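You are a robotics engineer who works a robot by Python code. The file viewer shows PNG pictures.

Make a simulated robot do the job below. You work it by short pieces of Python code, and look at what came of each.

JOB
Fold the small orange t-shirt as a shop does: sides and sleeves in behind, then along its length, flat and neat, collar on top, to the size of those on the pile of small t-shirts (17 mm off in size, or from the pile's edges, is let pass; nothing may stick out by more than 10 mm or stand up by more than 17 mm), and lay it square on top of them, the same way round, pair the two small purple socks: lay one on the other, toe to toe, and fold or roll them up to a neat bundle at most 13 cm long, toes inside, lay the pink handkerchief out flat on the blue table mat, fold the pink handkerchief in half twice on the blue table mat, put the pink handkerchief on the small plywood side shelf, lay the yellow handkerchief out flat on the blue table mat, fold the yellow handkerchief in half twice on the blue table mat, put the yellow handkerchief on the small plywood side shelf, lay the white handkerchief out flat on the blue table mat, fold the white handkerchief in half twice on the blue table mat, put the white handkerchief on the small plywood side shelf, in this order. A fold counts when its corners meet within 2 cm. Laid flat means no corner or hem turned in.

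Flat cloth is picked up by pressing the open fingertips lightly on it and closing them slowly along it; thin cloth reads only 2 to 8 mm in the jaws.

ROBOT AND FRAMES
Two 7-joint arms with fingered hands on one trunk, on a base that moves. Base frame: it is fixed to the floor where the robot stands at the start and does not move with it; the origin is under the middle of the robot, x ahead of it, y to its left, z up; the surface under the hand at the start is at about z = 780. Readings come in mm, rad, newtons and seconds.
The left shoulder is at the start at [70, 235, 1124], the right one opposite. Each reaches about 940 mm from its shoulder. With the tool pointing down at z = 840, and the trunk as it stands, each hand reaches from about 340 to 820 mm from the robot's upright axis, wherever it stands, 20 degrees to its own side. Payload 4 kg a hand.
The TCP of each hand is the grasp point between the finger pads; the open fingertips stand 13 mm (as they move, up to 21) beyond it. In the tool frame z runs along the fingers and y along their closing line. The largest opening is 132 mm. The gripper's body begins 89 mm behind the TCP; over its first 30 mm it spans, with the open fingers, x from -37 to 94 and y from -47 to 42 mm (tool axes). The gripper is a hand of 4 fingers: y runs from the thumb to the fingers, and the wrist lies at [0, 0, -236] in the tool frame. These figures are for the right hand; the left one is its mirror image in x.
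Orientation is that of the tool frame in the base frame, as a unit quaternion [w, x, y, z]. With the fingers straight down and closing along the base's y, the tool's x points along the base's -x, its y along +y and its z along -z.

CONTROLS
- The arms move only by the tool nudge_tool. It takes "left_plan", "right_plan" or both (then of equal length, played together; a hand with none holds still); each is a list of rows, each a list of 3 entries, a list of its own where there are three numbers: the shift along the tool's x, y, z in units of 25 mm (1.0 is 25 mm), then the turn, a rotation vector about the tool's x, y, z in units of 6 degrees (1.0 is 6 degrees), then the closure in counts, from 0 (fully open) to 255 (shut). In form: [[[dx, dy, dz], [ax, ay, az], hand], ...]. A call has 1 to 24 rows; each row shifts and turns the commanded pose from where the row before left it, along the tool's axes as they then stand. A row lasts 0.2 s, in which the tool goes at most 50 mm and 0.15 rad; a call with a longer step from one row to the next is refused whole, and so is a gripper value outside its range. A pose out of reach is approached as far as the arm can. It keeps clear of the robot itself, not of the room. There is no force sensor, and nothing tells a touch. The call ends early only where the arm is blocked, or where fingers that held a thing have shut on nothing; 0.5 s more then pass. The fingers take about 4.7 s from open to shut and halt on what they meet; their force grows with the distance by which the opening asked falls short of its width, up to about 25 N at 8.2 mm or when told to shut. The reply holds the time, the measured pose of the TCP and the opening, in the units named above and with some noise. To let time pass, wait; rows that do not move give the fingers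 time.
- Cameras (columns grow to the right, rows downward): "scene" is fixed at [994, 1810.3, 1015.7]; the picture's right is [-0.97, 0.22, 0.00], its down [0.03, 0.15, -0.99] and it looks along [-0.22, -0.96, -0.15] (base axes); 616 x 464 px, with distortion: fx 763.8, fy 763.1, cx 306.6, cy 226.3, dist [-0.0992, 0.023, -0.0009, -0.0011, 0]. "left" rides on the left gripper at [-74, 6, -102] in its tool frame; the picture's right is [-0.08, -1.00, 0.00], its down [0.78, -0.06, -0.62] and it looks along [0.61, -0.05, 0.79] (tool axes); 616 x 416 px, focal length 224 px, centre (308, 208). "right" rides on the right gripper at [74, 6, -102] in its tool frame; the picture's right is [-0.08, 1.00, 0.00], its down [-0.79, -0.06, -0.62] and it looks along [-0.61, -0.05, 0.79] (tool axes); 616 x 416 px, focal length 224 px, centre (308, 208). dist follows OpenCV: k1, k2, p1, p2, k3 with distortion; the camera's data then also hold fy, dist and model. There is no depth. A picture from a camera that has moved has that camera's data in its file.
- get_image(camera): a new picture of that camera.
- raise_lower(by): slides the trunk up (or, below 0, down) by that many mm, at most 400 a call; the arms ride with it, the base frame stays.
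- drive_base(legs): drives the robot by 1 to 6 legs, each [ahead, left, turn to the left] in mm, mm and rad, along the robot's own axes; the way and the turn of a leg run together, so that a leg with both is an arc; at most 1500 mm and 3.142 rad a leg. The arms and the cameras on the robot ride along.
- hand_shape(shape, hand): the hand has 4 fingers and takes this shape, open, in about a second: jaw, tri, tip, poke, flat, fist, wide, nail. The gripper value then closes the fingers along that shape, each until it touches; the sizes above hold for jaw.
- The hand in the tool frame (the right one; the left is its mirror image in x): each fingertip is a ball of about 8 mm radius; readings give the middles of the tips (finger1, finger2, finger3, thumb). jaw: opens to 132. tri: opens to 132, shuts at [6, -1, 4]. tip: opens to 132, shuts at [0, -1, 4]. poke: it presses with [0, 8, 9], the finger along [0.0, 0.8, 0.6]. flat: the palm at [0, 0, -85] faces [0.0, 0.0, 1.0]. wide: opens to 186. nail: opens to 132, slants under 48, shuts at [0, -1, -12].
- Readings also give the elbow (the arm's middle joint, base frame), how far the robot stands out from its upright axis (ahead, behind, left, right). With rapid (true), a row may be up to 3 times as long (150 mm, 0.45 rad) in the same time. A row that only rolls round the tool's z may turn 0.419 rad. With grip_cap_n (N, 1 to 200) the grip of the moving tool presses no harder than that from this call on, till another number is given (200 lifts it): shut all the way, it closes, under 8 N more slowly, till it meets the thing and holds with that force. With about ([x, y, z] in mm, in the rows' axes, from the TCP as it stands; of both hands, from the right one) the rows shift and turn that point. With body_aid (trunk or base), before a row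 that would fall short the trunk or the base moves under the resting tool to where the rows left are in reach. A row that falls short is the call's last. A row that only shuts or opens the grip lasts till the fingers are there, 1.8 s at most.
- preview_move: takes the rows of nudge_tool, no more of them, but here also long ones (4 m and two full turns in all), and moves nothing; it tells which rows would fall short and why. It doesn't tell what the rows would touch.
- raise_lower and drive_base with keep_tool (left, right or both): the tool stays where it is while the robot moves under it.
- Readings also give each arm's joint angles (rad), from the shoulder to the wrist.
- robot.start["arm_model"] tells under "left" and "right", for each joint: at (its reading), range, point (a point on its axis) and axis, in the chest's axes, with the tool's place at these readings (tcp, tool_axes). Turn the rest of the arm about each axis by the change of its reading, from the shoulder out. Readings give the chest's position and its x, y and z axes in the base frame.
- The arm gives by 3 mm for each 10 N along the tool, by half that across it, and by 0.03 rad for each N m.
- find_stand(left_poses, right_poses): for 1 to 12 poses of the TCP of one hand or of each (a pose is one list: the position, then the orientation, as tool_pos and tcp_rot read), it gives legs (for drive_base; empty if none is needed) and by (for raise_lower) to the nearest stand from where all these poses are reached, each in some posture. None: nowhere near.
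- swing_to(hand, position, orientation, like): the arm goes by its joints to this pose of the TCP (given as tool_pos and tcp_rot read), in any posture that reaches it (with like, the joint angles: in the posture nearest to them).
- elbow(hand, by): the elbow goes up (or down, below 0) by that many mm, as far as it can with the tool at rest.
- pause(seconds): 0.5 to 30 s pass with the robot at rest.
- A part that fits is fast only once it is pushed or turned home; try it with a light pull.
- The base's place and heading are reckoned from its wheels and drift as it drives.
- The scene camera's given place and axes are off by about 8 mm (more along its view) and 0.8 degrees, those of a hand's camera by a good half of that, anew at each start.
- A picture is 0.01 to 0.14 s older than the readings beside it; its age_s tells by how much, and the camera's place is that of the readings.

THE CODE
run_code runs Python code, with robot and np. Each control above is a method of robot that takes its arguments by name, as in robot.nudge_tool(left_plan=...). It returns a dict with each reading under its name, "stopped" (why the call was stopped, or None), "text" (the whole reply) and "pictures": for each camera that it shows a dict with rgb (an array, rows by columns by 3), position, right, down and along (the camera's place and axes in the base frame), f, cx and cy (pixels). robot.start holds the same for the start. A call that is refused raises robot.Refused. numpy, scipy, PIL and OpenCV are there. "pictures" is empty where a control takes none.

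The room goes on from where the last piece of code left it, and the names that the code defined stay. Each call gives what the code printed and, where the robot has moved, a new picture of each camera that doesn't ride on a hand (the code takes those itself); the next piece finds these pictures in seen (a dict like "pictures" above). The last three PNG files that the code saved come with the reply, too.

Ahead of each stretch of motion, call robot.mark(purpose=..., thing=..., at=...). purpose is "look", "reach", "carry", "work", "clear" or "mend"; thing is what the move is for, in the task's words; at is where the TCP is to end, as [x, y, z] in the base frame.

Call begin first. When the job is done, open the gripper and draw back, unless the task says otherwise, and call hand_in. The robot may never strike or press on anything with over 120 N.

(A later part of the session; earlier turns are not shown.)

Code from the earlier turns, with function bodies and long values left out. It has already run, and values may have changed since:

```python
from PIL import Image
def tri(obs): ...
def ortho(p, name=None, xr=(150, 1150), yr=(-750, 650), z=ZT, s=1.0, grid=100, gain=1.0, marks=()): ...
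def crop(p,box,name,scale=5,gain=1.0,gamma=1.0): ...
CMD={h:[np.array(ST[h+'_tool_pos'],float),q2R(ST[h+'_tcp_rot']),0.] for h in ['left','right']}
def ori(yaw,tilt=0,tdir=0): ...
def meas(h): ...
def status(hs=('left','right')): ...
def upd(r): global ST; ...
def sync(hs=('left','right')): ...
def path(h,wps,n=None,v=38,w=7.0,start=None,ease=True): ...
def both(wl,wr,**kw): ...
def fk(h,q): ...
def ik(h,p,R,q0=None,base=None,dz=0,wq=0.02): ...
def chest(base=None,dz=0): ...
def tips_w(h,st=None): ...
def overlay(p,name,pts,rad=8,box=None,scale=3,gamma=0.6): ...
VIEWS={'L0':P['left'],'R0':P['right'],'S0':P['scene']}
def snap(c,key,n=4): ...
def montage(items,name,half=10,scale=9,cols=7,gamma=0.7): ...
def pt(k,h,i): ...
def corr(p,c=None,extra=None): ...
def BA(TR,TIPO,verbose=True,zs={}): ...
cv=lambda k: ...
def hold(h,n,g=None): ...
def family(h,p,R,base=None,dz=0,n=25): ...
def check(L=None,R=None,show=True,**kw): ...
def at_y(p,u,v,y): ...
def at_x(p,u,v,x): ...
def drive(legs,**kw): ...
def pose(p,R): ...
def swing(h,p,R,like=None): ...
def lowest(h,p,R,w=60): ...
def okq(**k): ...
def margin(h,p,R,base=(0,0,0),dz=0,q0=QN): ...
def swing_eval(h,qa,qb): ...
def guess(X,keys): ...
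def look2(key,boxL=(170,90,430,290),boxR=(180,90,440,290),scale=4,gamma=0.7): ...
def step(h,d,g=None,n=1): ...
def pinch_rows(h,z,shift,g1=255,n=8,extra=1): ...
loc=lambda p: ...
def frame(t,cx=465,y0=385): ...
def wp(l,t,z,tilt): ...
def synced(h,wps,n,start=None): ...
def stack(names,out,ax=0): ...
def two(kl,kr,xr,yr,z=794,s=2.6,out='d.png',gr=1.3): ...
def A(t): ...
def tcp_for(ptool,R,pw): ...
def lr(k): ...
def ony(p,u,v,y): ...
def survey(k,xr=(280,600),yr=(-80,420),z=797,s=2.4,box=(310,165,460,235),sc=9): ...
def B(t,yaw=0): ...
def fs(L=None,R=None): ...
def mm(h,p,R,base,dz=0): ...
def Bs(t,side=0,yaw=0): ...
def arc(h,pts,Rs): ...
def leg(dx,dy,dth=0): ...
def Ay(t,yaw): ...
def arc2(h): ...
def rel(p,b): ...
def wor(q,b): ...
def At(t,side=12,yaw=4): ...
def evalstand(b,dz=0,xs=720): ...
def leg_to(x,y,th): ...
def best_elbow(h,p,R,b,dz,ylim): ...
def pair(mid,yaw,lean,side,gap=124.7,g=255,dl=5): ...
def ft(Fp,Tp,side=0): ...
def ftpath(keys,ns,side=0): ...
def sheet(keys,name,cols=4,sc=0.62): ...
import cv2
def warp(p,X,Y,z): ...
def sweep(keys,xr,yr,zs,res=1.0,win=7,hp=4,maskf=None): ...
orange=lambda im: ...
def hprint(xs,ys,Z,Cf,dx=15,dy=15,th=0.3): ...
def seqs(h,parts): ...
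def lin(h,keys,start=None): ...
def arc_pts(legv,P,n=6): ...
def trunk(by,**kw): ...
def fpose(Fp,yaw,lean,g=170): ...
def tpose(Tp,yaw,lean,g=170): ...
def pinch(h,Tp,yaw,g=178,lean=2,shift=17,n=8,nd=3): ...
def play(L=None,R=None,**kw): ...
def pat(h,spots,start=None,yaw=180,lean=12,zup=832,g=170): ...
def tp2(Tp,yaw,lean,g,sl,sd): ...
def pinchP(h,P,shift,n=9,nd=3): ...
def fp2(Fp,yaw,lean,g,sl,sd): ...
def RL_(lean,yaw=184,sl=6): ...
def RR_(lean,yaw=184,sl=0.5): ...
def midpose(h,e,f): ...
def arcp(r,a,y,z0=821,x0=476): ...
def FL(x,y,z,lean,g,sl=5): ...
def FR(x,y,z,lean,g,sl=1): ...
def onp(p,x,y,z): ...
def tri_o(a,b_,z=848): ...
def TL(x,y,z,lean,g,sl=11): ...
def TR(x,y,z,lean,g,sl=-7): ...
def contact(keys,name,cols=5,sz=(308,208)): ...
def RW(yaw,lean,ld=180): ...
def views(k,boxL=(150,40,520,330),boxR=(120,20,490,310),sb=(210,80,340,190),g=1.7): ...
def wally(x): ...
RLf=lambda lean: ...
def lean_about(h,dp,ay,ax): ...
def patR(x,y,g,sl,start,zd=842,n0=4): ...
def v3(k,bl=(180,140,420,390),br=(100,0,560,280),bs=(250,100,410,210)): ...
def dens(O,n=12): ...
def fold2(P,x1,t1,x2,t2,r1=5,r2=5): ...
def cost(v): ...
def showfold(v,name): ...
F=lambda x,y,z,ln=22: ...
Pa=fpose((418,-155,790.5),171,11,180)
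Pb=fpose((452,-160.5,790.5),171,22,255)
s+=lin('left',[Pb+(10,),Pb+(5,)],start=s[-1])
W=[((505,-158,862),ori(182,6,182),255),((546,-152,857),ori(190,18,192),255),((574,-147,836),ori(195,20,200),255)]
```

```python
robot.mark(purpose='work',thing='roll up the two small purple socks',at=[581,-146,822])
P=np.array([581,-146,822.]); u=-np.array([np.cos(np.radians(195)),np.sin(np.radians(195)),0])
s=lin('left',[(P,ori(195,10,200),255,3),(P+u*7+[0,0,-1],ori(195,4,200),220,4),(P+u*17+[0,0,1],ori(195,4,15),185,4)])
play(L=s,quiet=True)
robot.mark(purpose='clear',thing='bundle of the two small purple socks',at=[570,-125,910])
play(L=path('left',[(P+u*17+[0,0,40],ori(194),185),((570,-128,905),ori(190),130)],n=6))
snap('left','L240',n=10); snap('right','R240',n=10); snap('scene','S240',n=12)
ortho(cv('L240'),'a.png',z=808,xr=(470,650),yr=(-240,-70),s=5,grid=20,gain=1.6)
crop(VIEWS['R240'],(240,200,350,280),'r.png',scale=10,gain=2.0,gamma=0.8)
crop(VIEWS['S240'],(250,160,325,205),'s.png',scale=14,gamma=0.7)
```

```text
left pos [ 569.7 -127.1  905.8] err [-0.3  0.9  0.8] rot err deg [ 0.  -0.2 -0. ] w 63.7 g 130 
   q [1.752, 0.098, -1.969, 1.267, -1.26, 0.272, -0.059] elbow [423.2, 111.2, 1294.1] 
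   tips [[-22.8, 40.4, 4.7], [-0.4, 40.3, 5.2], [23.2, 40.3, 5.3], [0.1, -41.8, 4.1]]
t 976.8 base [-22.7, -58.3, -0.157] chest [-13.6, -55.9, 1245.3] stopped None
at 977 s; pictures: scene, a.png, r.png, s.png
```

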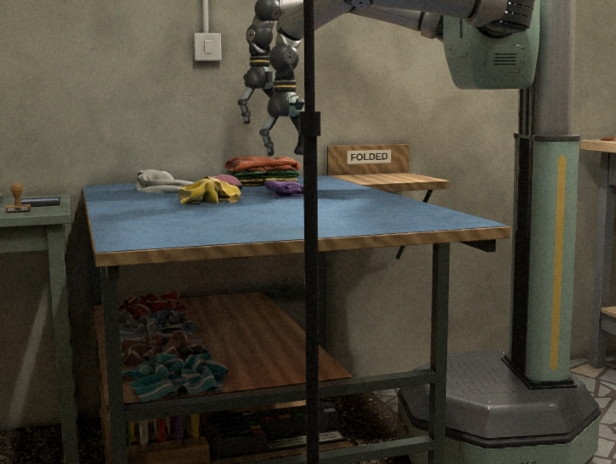

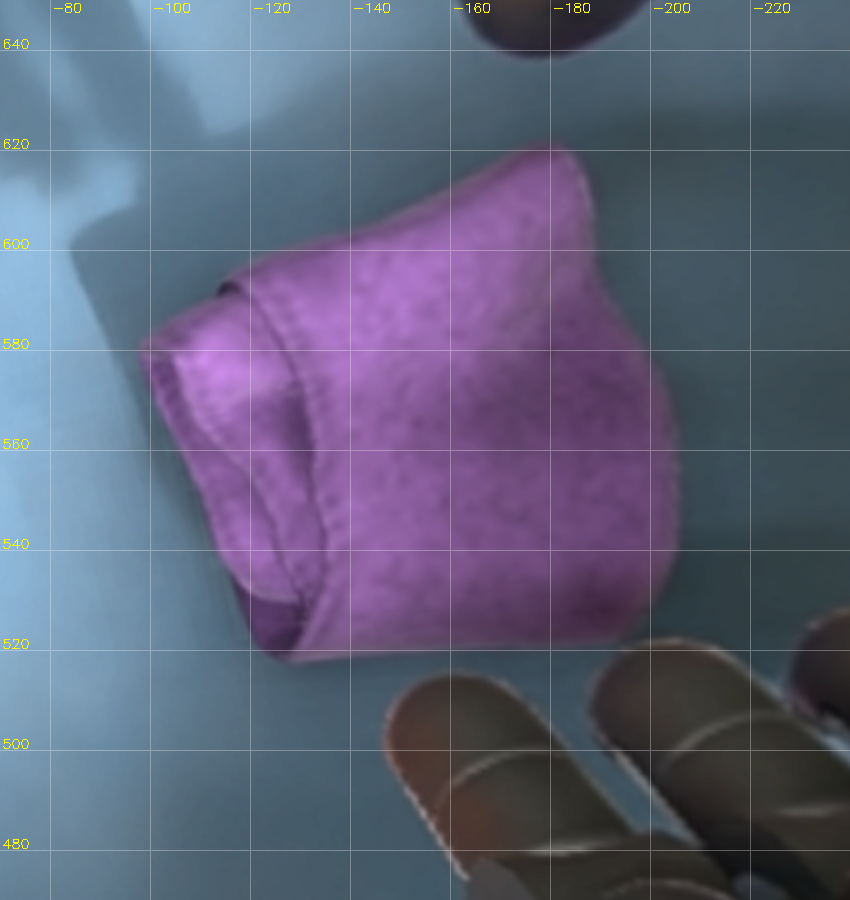

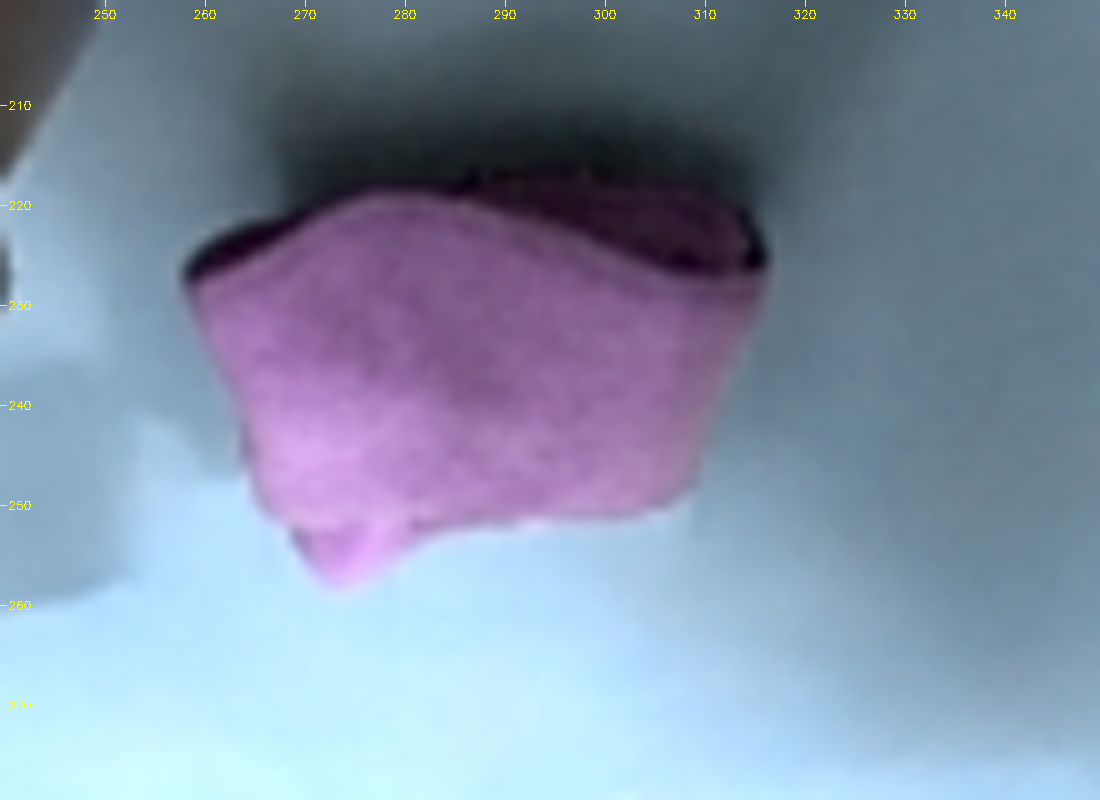

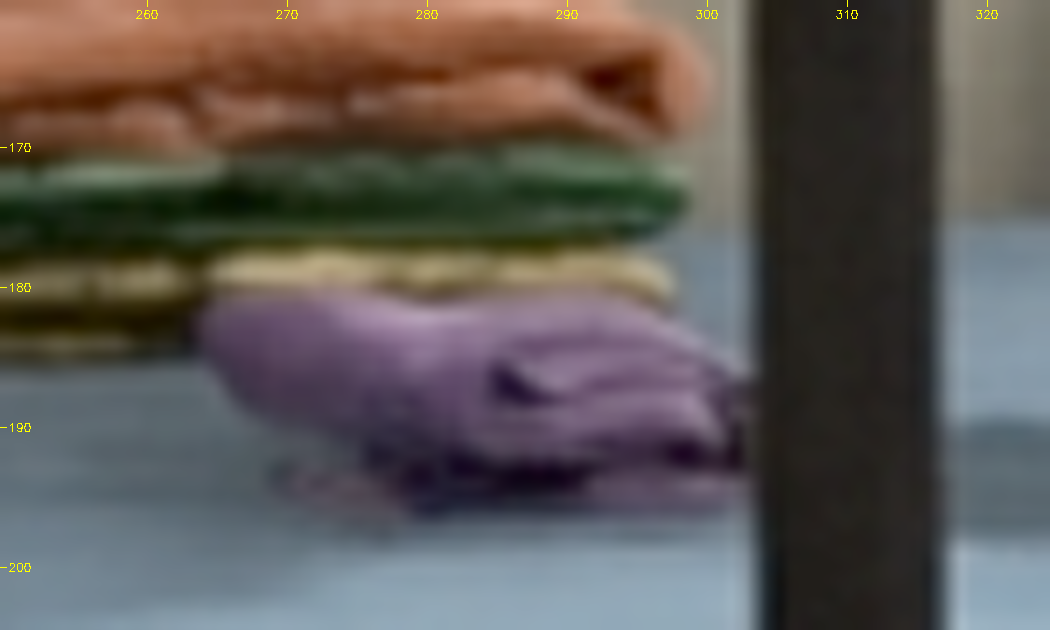

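```python
def mont(items,name,cols=2):
    ims=[]
    for k,box,sc,g in items:
        crop(VIEWS[k],box,'_t.png',scale=sc,gain=g,gamma=0.9); im=np.array(Image.open('_t.png')); cv2.putText(im,k,(30,45),0,0.8,(255,255,255),2); ims.append(im)
    H=max(i.shape[0] for i in ims); W=max(i.shape[1] for i in ims)
    ims=[np.pad(i,((0,H-i.shape[0]),(0,W-i.shape[1]),(0,0))) for i in ims]
    while len(ims)%cols: ims.append(ims[0]*0)
    Image.fromarray(np.vstack([np.hstack(ims[i:i+cols]) for i in range(0,len(ims),cols)])).save(name)
mont([('L206',(320,50,530,260),3.6,1.3),('R187',(30,70,240,290),3.4,1.4),('R186',(50,5,220,215),3.6,1.4),('R240',(40,130,250,330),3.6,1.5)],'a.png')
lr('240')
```

```text
at 977 s; pictures: _t.png, a.png, lr.png
```

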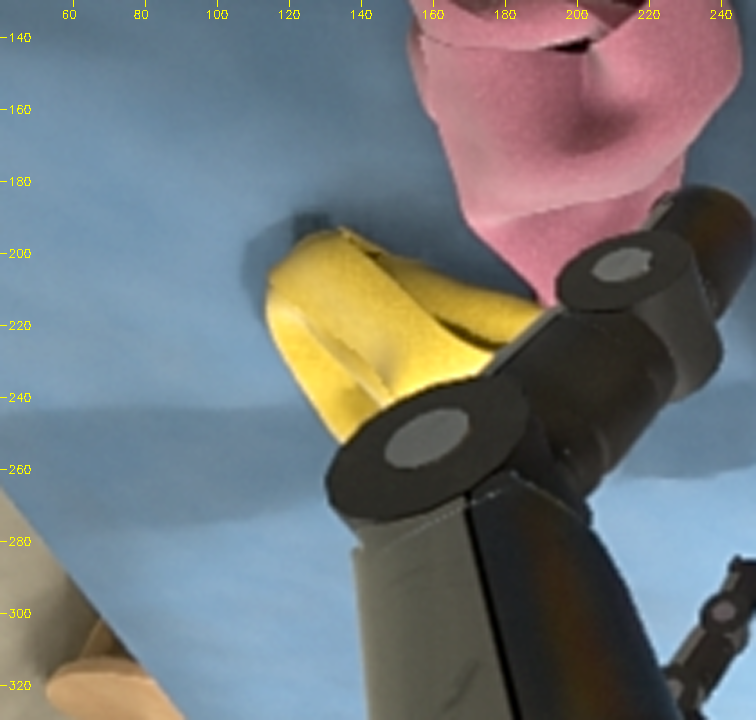

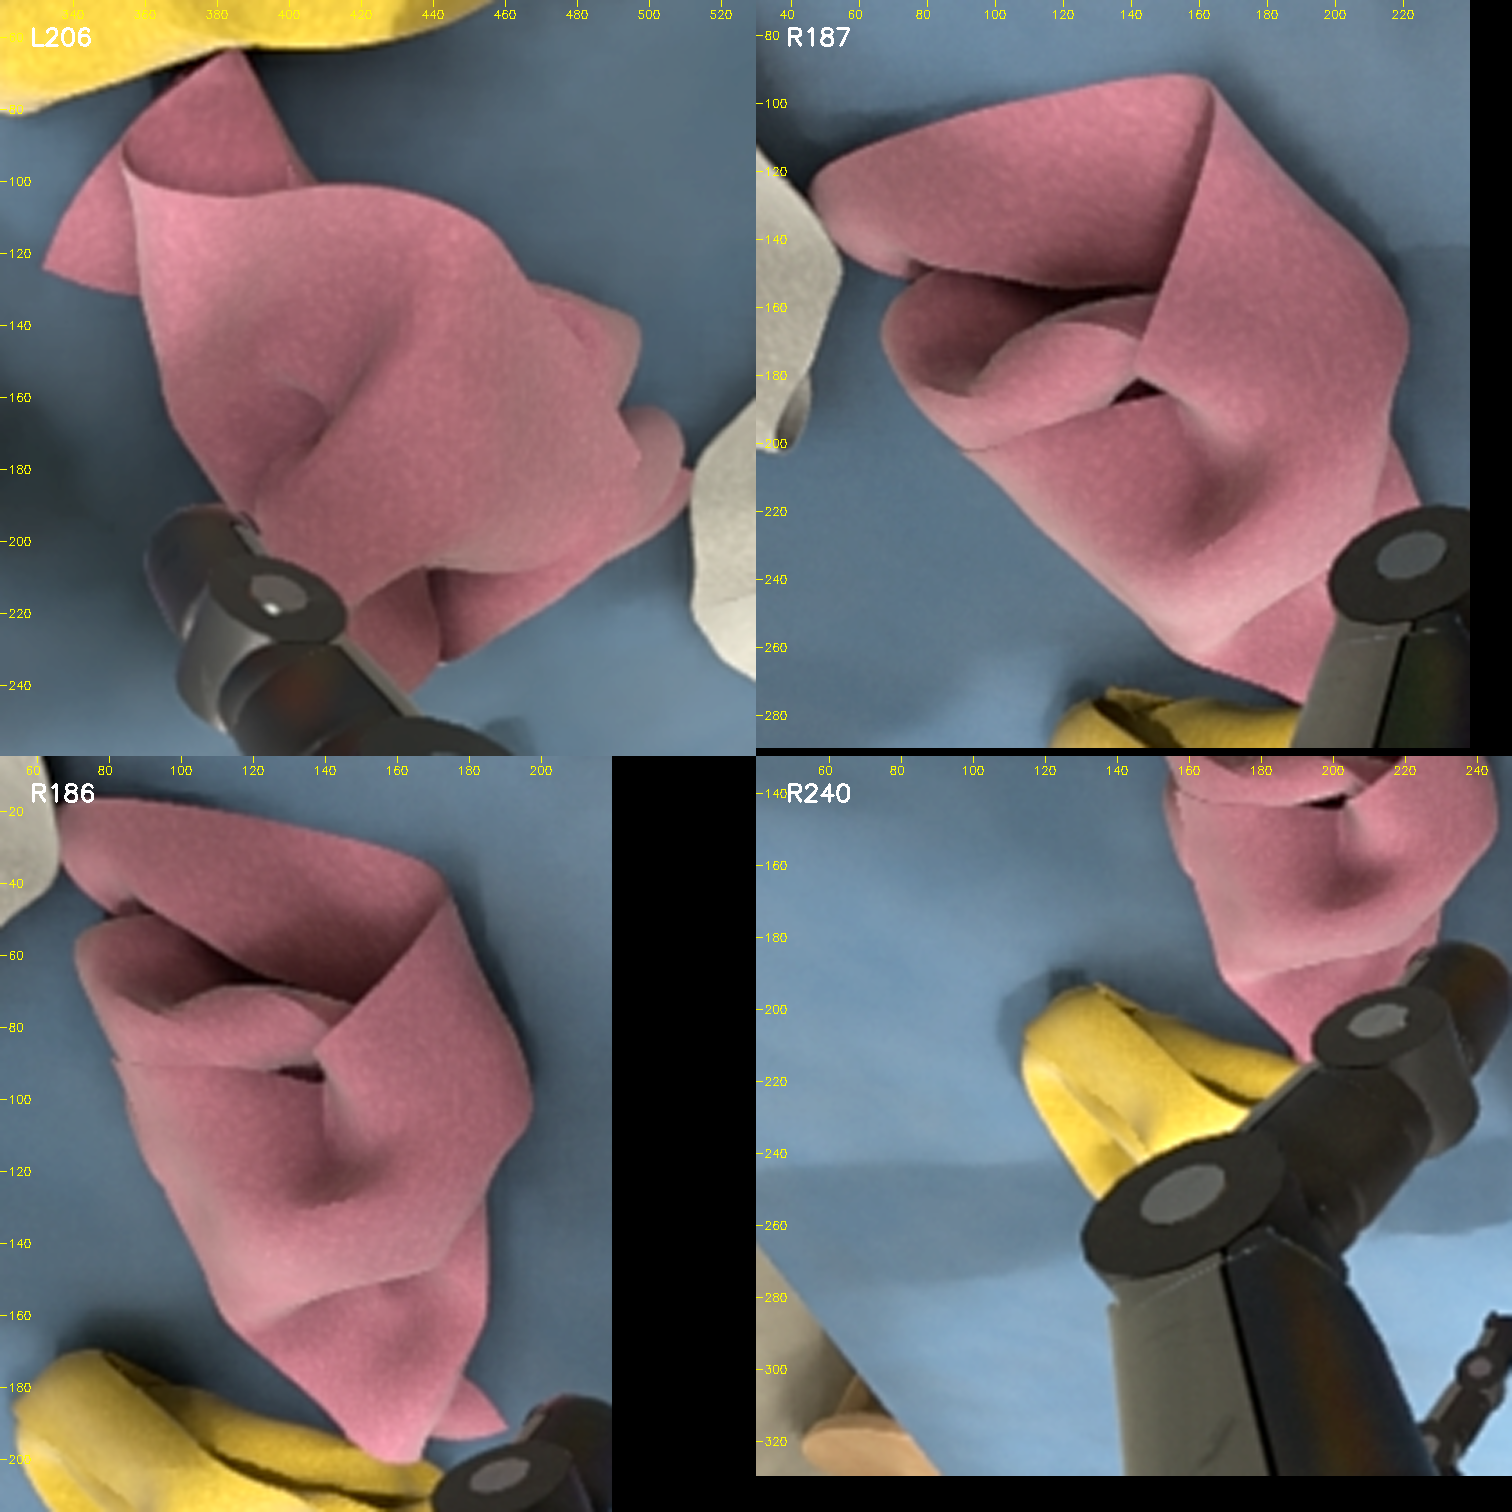

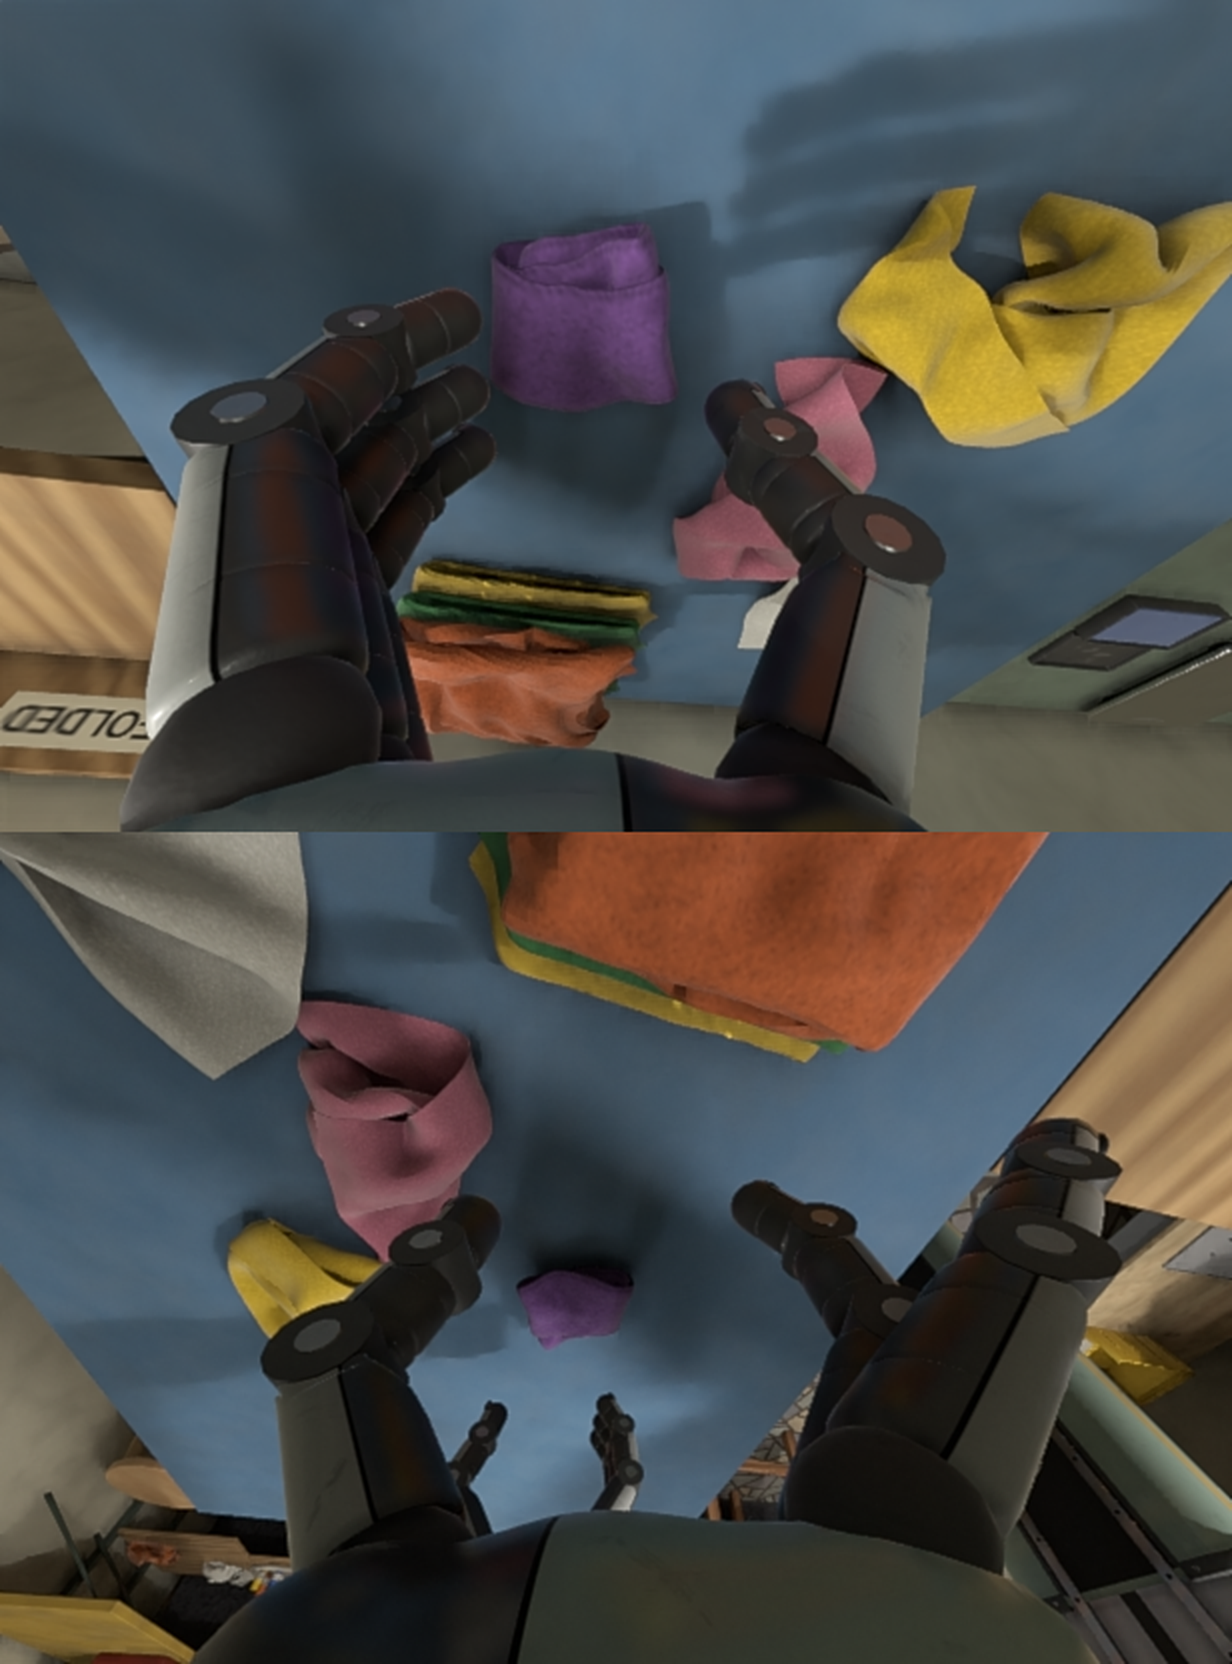

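```python
A_,B_,C_=cv('L240'),cv('L206'),cv('R186')
print('tip',tri([(A_,387.5,180),(B_,332,124),(C_,190,193)]))
print('fold pt',tri([(A_,443,186),(B_,385,64),(C_,163,201)]))
print('2nd corner',tri([(cv('R187'),90,202),(B_,497,178),(C_,81,89)]))
ortho(B_,'a.png',z=787,xr=(600,820),yr=(-360,-80),s=4,grid=20,gain=1.3)
ortho(A_,'b.png',z=787,xr=(600,820),yr=(-240,0),s=4,grid=20,gain=1.4)
```

```text
tip (array([ 678.2, -158.7,  784.9]), [array([0.5, 1.3]), array([-1.4, -1. ]), array([ 0.4, -0.4])])
fold pt (array([ 726.8, -142.6,  798.6]), [array([-4.3, -1.2]), array([-13.9,   4.4]), array([-10.8,  -1.4])])
2nd corner (array([ 764.9, -284.4,  816.2]), [array([-3. ,  0.6]), array([-2.6, -0.4]), array([-0.2, -0.3])])
at 977 s; pictures: a.png, b.png
```

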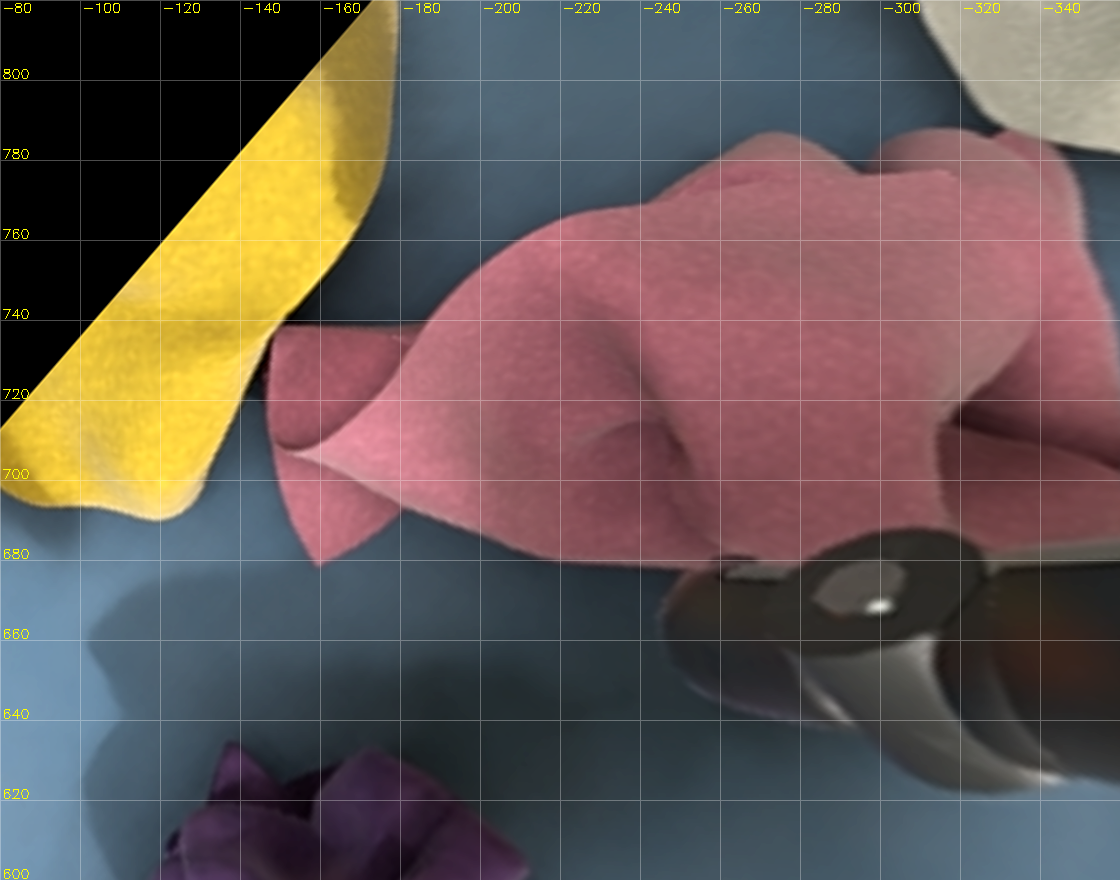

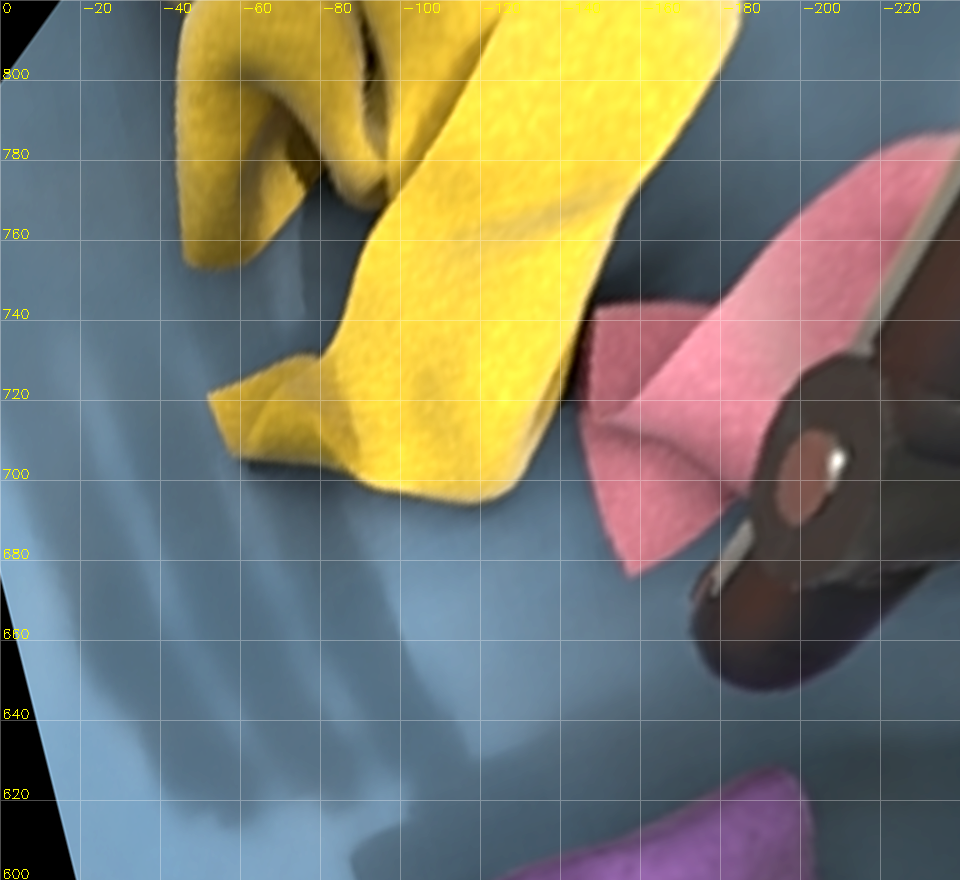

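```python
def row(b,dz):
    f=lambda h,p,R: mm(h,np.array(p,float),R,b,dz)
    return dict(pinkA=[f('right',(680,-160,797),ori(y)) for y in (165,345)],yelA=f('right',(712,-55,797),ori(120)),hang=[f('right',(520,0,1170),ori(y)) for y in (165,135)],
      near=[f('right',(380,-45,797),ori(y)) for y in (180,225,45)]+[f('left',(380,205,797),ori(y)) for y in (180,135)],far=[f('right',(630,-45,797),ori(y)) for y in (180,225)]+[f('left',(630,205,797),ori(y)) for y in (180,135)],
      shelf=[f('right',p,ori(y)) for p,y in [((170,-450,800),180),((170,-590,800),180),((260,-590,800),180),((215,-420,800),90),((215,-540,800),90)]])
for b in [(-5,35,0.0),(-5,10,-0.05),(0,-20,0.05)]:
    for dz in (0,-70,-140): print(b,dz,row(b,dz))
b=(-5,35,0.0)
for p,y in [((170,-450,800),180),((170,-590,800),180),((260,-590,800),180)]: print(margin('right',np.array(p,float),ori(y),base=b,dz=-70))
```

```text
(-5, 35, 0.0) 0 {'pinkA': [0.35, 0.35], 'yelA': -0.08, 'hang': [0.35, 0.35], 'near': [0.35, 0.35, 0.35, 0.35, 0.35], 'far': [0.4, 0.37, 0.35, 0.35], 'shelf': [0.21, 0.35, 0.35, 0.19, 0.35]}
(-5, 35, 0.0) -70 {'pinkA': [0.35, 0.35], 'yelA': 0.06, 'hang': [0.31, 0.31], 'near': [0.33, 0.33, 0.33, 0.23, 0.23], 'far': [0.35, 0.35, 0.35, 0.35], 'shelf': [0.07, 0.35, 0.35, 0.05, 0.35]}
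(-5, 35, 0.0) -140 {'pinkA': [0.3, 0.3], 'yelA': 0.11, 'hang': [0.12, 0.12], 'near': [0.26, 0.26, 0.26, 0.15, 0.15], 'far': [0.35, 0.35, 0.35, 0.35], 'shelf': [-0.03, 0.32, 0.35, -0.08, 0.33]}
(-5, 10, -0.05) 0 {'pinkA': [0.35, 0.27], 'yelA': -0.24, 'hang': [0.35, 0.35], 'near': [0.35, 0.35, 0.35, 0.3, 0.3], 'far': [0.33, 0.33, 0.35, 0.35], 'shelf': [0.15, 0.35, 0.35, 0.14, 0.35]}
(-5, 10, -0.05) -70 {'pinkA': [0.33, 0.33], 'yelA': -0.13, 'hang': [0.31, 0.31], 'near': [0.35, 0.35, 0.35, 0.18, 0.18], 'far': [0.35, 0.35, 0.35, 0.35], 'shelf': [0.01, 0.35, 0.35, 0.0, 0.33]}
(-5, 10, -0.05) -140 {'pinkA': [0.3, 0.3], 'yelA': -0.09, 'hang': [0.12, 0.12], 'near': [0.35, 0.35, 0.35, 0.1, 0.1], 'far': [0.35, 0.35, 0.33, 0.33], 'shelf': [-0.22, 0.35, 0.35, -0.91, 0.26]}
(0, -20, 0.05) 0 {'pinkA': [0.35, 0.35], 'yelA': -0.06, 'hang': [0.35, 0.35], 'near': [0.35, 0.35, 0.35, 0.35, 0.35], 'far': [0.39, 0.4, 0.35, 0.35], 'shelf': [0.07, 0.35, 0.35, 0.06, 0.34]}
(0, -20, 0.05) -70 {'pinkA': [0.35, 0.29], 'yelA': 0.1, 'hang': [0.34, 0.34], 'near': [0.35, 0.35, 0.33, 0.23, 0.23], 'far': [0.35, 0.35, 0.35, 0.35], 'shelf': [-0.23, 0.31, 0.35, -0.27, 0.22]}
(0, -20, 0.05) -140 {'pinkA': [0.32, 0.25], 'yelA': 0.15, 'hang': [0.14, 0.14], 'near': [0.3, 0.3, 0.27, 0.15, 0.15], 'far': [0.35, 0.35, 0.34, 0.34], 'shelf': [-0.51, 0.2, 0.35, -0.55, 0.15]}
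(np.float64(0.07367745345944554), array([ 1.2,  2.2, -1.6,  2.4, -1.1, -0.2, -1.3]), array([ -75.4, -511.2, 1238.3]))
(np.float64(0.34999999999999987), array([ 1.2,  2.1, -1.6,  2. , -1.1,  0. , -1.7]), array([ -73.1, -512.7, 1236.3]))
(np.float64(0.3499999999999843), array([ 0.9,  1.9, -1.3,  1.9, -1.1,  0.1, -1.6]), array([   8.3, -540.5, 1234.4]))
at 977 s; pictures: none, as the robot has not moved
```

```python
robot.mark(purpose='reach',thing='pink handkerchief',at=[690,-158,830])
drive([leg_to(-5,30,0.04)])
r=robot.hand_shape(shape='jaw',hand='right'); upd(r); CMD['right'][2]=0
snap('left','L241',n=6); snap('right','R241',n=6); lr('241')
```

```text
['robot x, y, heading: [-7.7, 25.9, 0.033]', 'stands out: [730.0, 290.0, 330.0, 430.0]']
left pos [590.   76.7 905.9] err [0. 0. 0.] rot err deg [0. 0. 0.] w 63.7 g 130 
   q [1.761, 0.127, -1.955, 1.318, -1.26, 0.257, -0.04] elbow [399.1, 292.0, 1297.8] 
   tips [[-22.8, 40.4, 4.7], [-0.4, 40.3, 5.2], [23.2, 40.3, 5.3], [0.1, -41.8, 4.1]]
right pos [ 657.5 -155.4  982.7] err [0. 0. 0.] rot err deg [0. 0. 0.] w 70.3 g 120 
   q [1.932, 0.391, -2.087, 1.237, -1.311, 0.422, -1.271] elbow [391.0, -302.0, 1346.0] 
   tips [[22.9, 102.8, -14.0], [-0.6, 42.8, 6.4], [-23.8, 101.9, -11.9], [-0.2, -43.8, 4.2]]
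t 978.5 base [-7.7, 25.9, 0.033] chest [11.1, 27.9, 1244.2] stopped None
at 979 s; pictures: scene, lr.png
```

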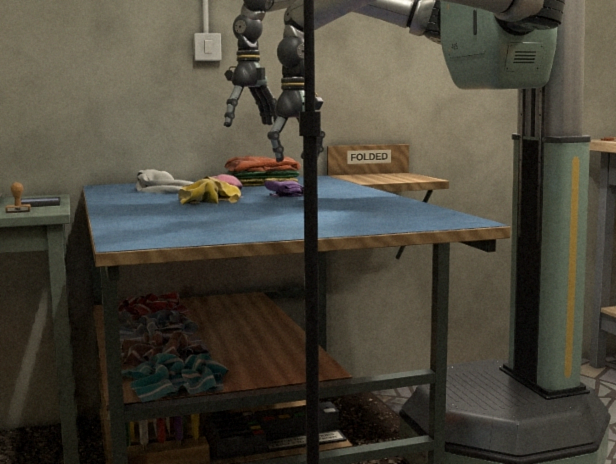

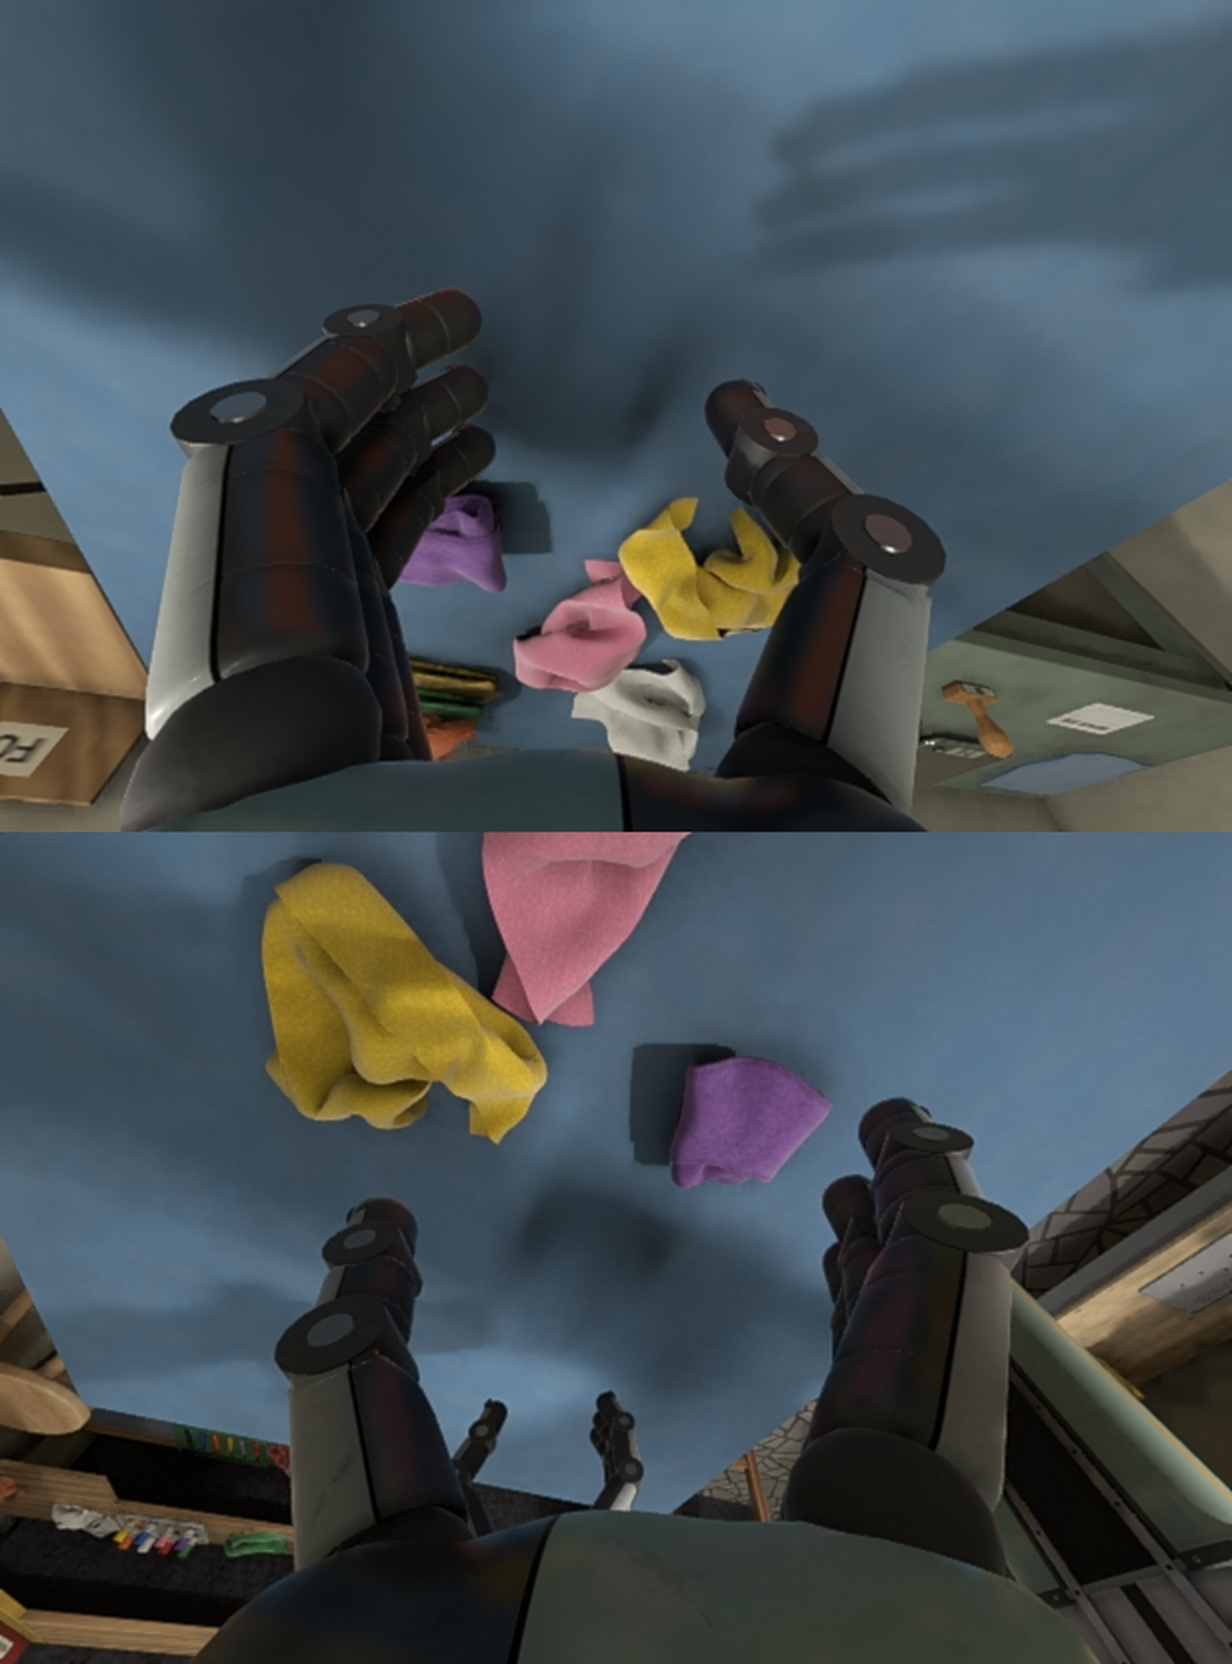

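```python
status(); sync()
crop(VIEWS['R241'],(220,20,340,130),'r.png',scale=9,gain=1.5,gamma=0.9)
ortho(cv('R241'),'a.png',z=786,xr=(600,800),yr=(-260,-30),s=4.5,grid=20,gain=1.4)
```

```text
left pos [590.3  75.1 906.5] err [ 0.3 -1.6  0.6] rot err deg [ 0.1 -0.1  0. ] w 63.7 g 130 
   q [1.763, 0.127, -1.955, 1.318, -1.262, 0.257, -0.04] elbow [399.1, 292.0, 1297.8] 
   tips [[-22.8, 40.4, 4.7], [-0.4, 40.3, 5.2], [23.2, 40.3, 5.3], [0.1, -41.8, 4.1]]
right pos [ 657.9 -156.3  982.6] err [ 0.4 -0.9 -0.1] rot err deg [0. 0. 0.] w 130.9 g 0 
   q [1.932, 0.391, -2.086, 1.237, -1.312, 0.424, -1.269] elbow [391.0, -302.0, 1346.0] 
   tips [[22.7, 74.8, 5.6], [0.4, 70.9, 6.4], [-22.3, 75.4, 4.8], [0.1, -71.5, 4.5]]
t 979.4 base [-7.7, 25.6, 0.033] chest [11.8, 26.8, 1244.4] stopped None
at 979 s; pictures: r.png, a.png
```

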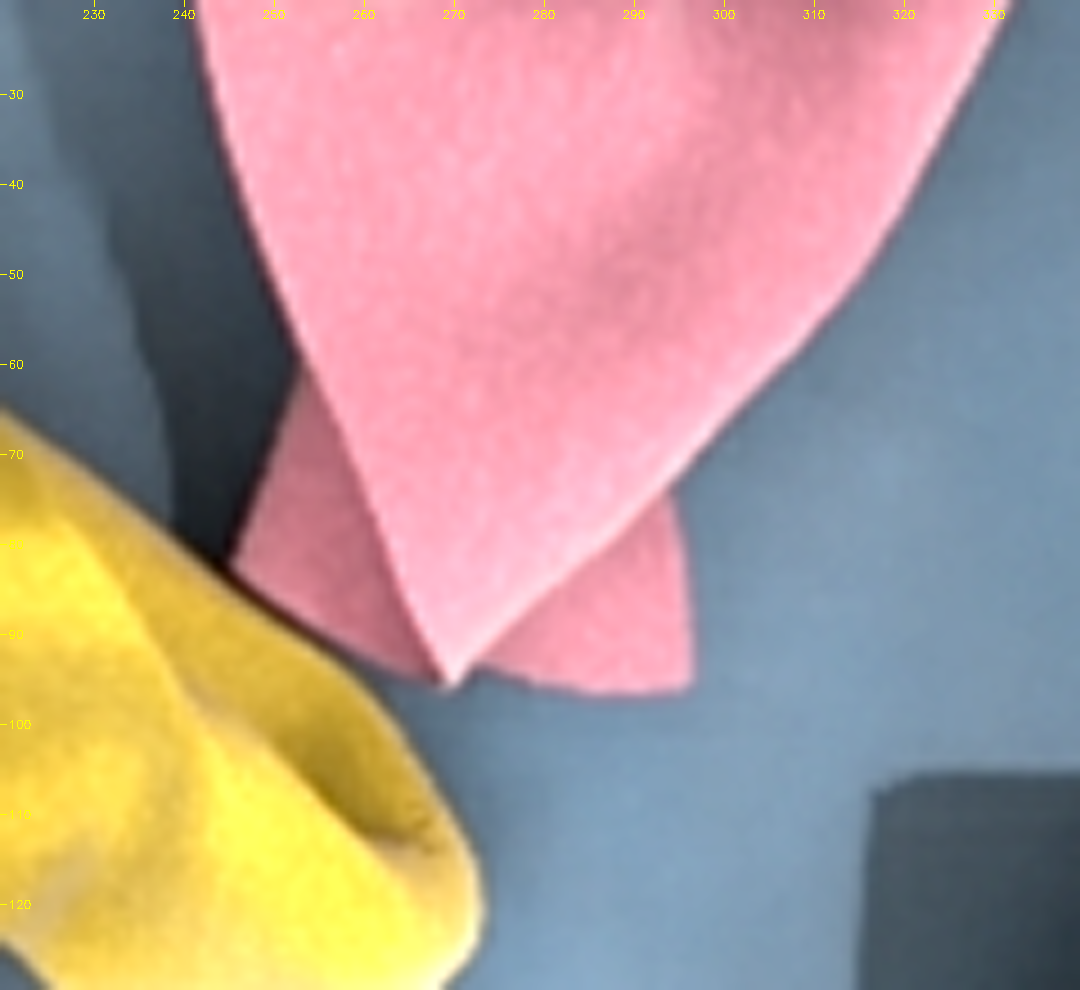

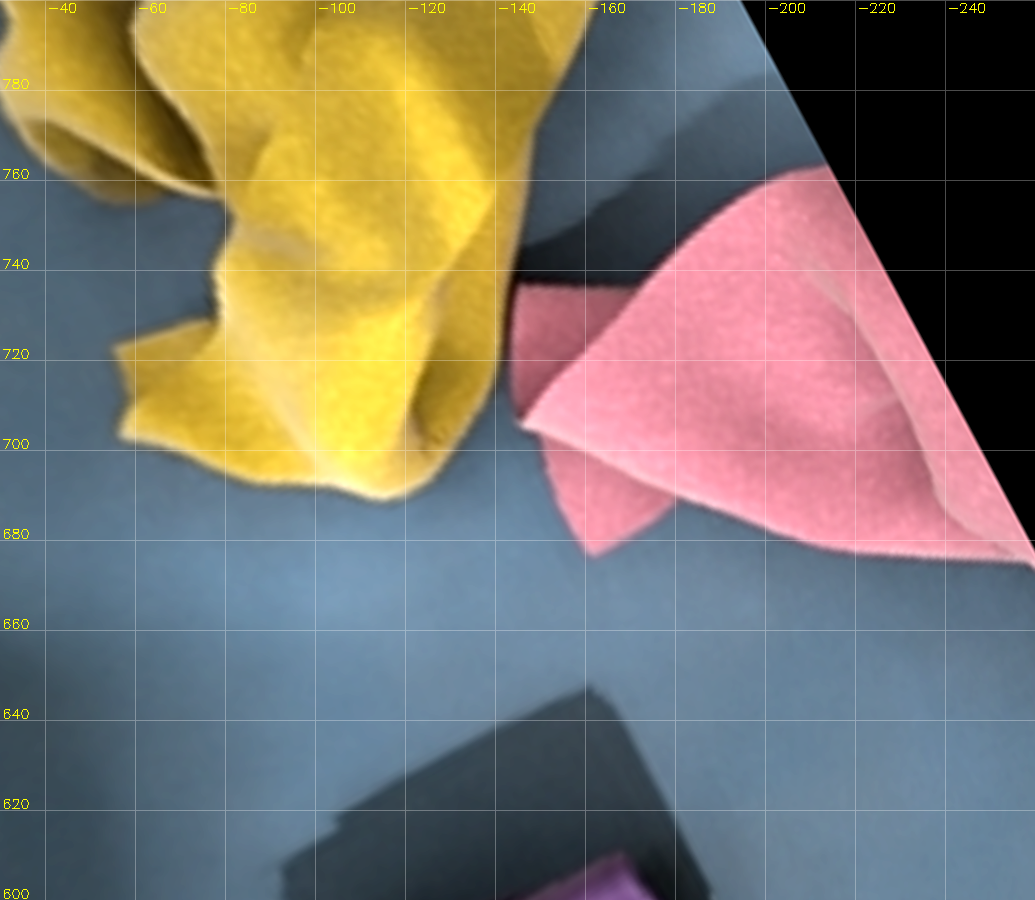

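```python
import time
status()
```

```text
<lambda> (k)
left pos [590.3  75.1 906.5] err [0. 0. 0.] rot err deg [0. 0. 0.] w 63.7 g 130 
   q [1.763, 0.127, -1.955, 1.318, -1.262, 0.257, -0.04] elbow [399.1, 292.0, 1297.8] 
   tips [[-22.8, 40.4, 4.7], [-0.4, 40.3, 5.2], [23.2, 40.3, 5.3], [0.1, -41.8, 4.1]]
right pos [ 657.9 -156.3  982.6] err [0. 0. 0.] rot err deg [0. 0. 0.] w 130.9 g 0 
   q [1.932, 0.391, -2.086, 1.237, -1.312, 0.424, -1.269] elbow [391.0, -302.0, 1346.0] 
   tips [[22.7, 74.8, 5.6], [0.4, 70.9, 6.4], [-22.3, 75.4, 4.8], [0.1, -71.5, 4.5]]
t 979.4 base [-7.7, 25.6, 0.033] chest [11.8, 26.8, 1244.4] stopped None
at 979 s; pictures: none, as the robot has not moved
```

```python
snap('right','R300',4); snap('left','L300',4); snap('scene','S300',4)
from PIL import Image
Image.fromarray(cv('R300')['rgb']).resize((1232,832),Image.LANCZOS).save('a.png')
Image.fromarray(cv('L300')['rgb']).resize((1232,832),Image.LANCZOS).save('b.png')
Image.fromarray(cv('S300')['rgb']).resize((1232,928),Image.LANCZOS).save('c.png')
```

```text
at 979 s; pictures: a.png, b.png, c.png
```

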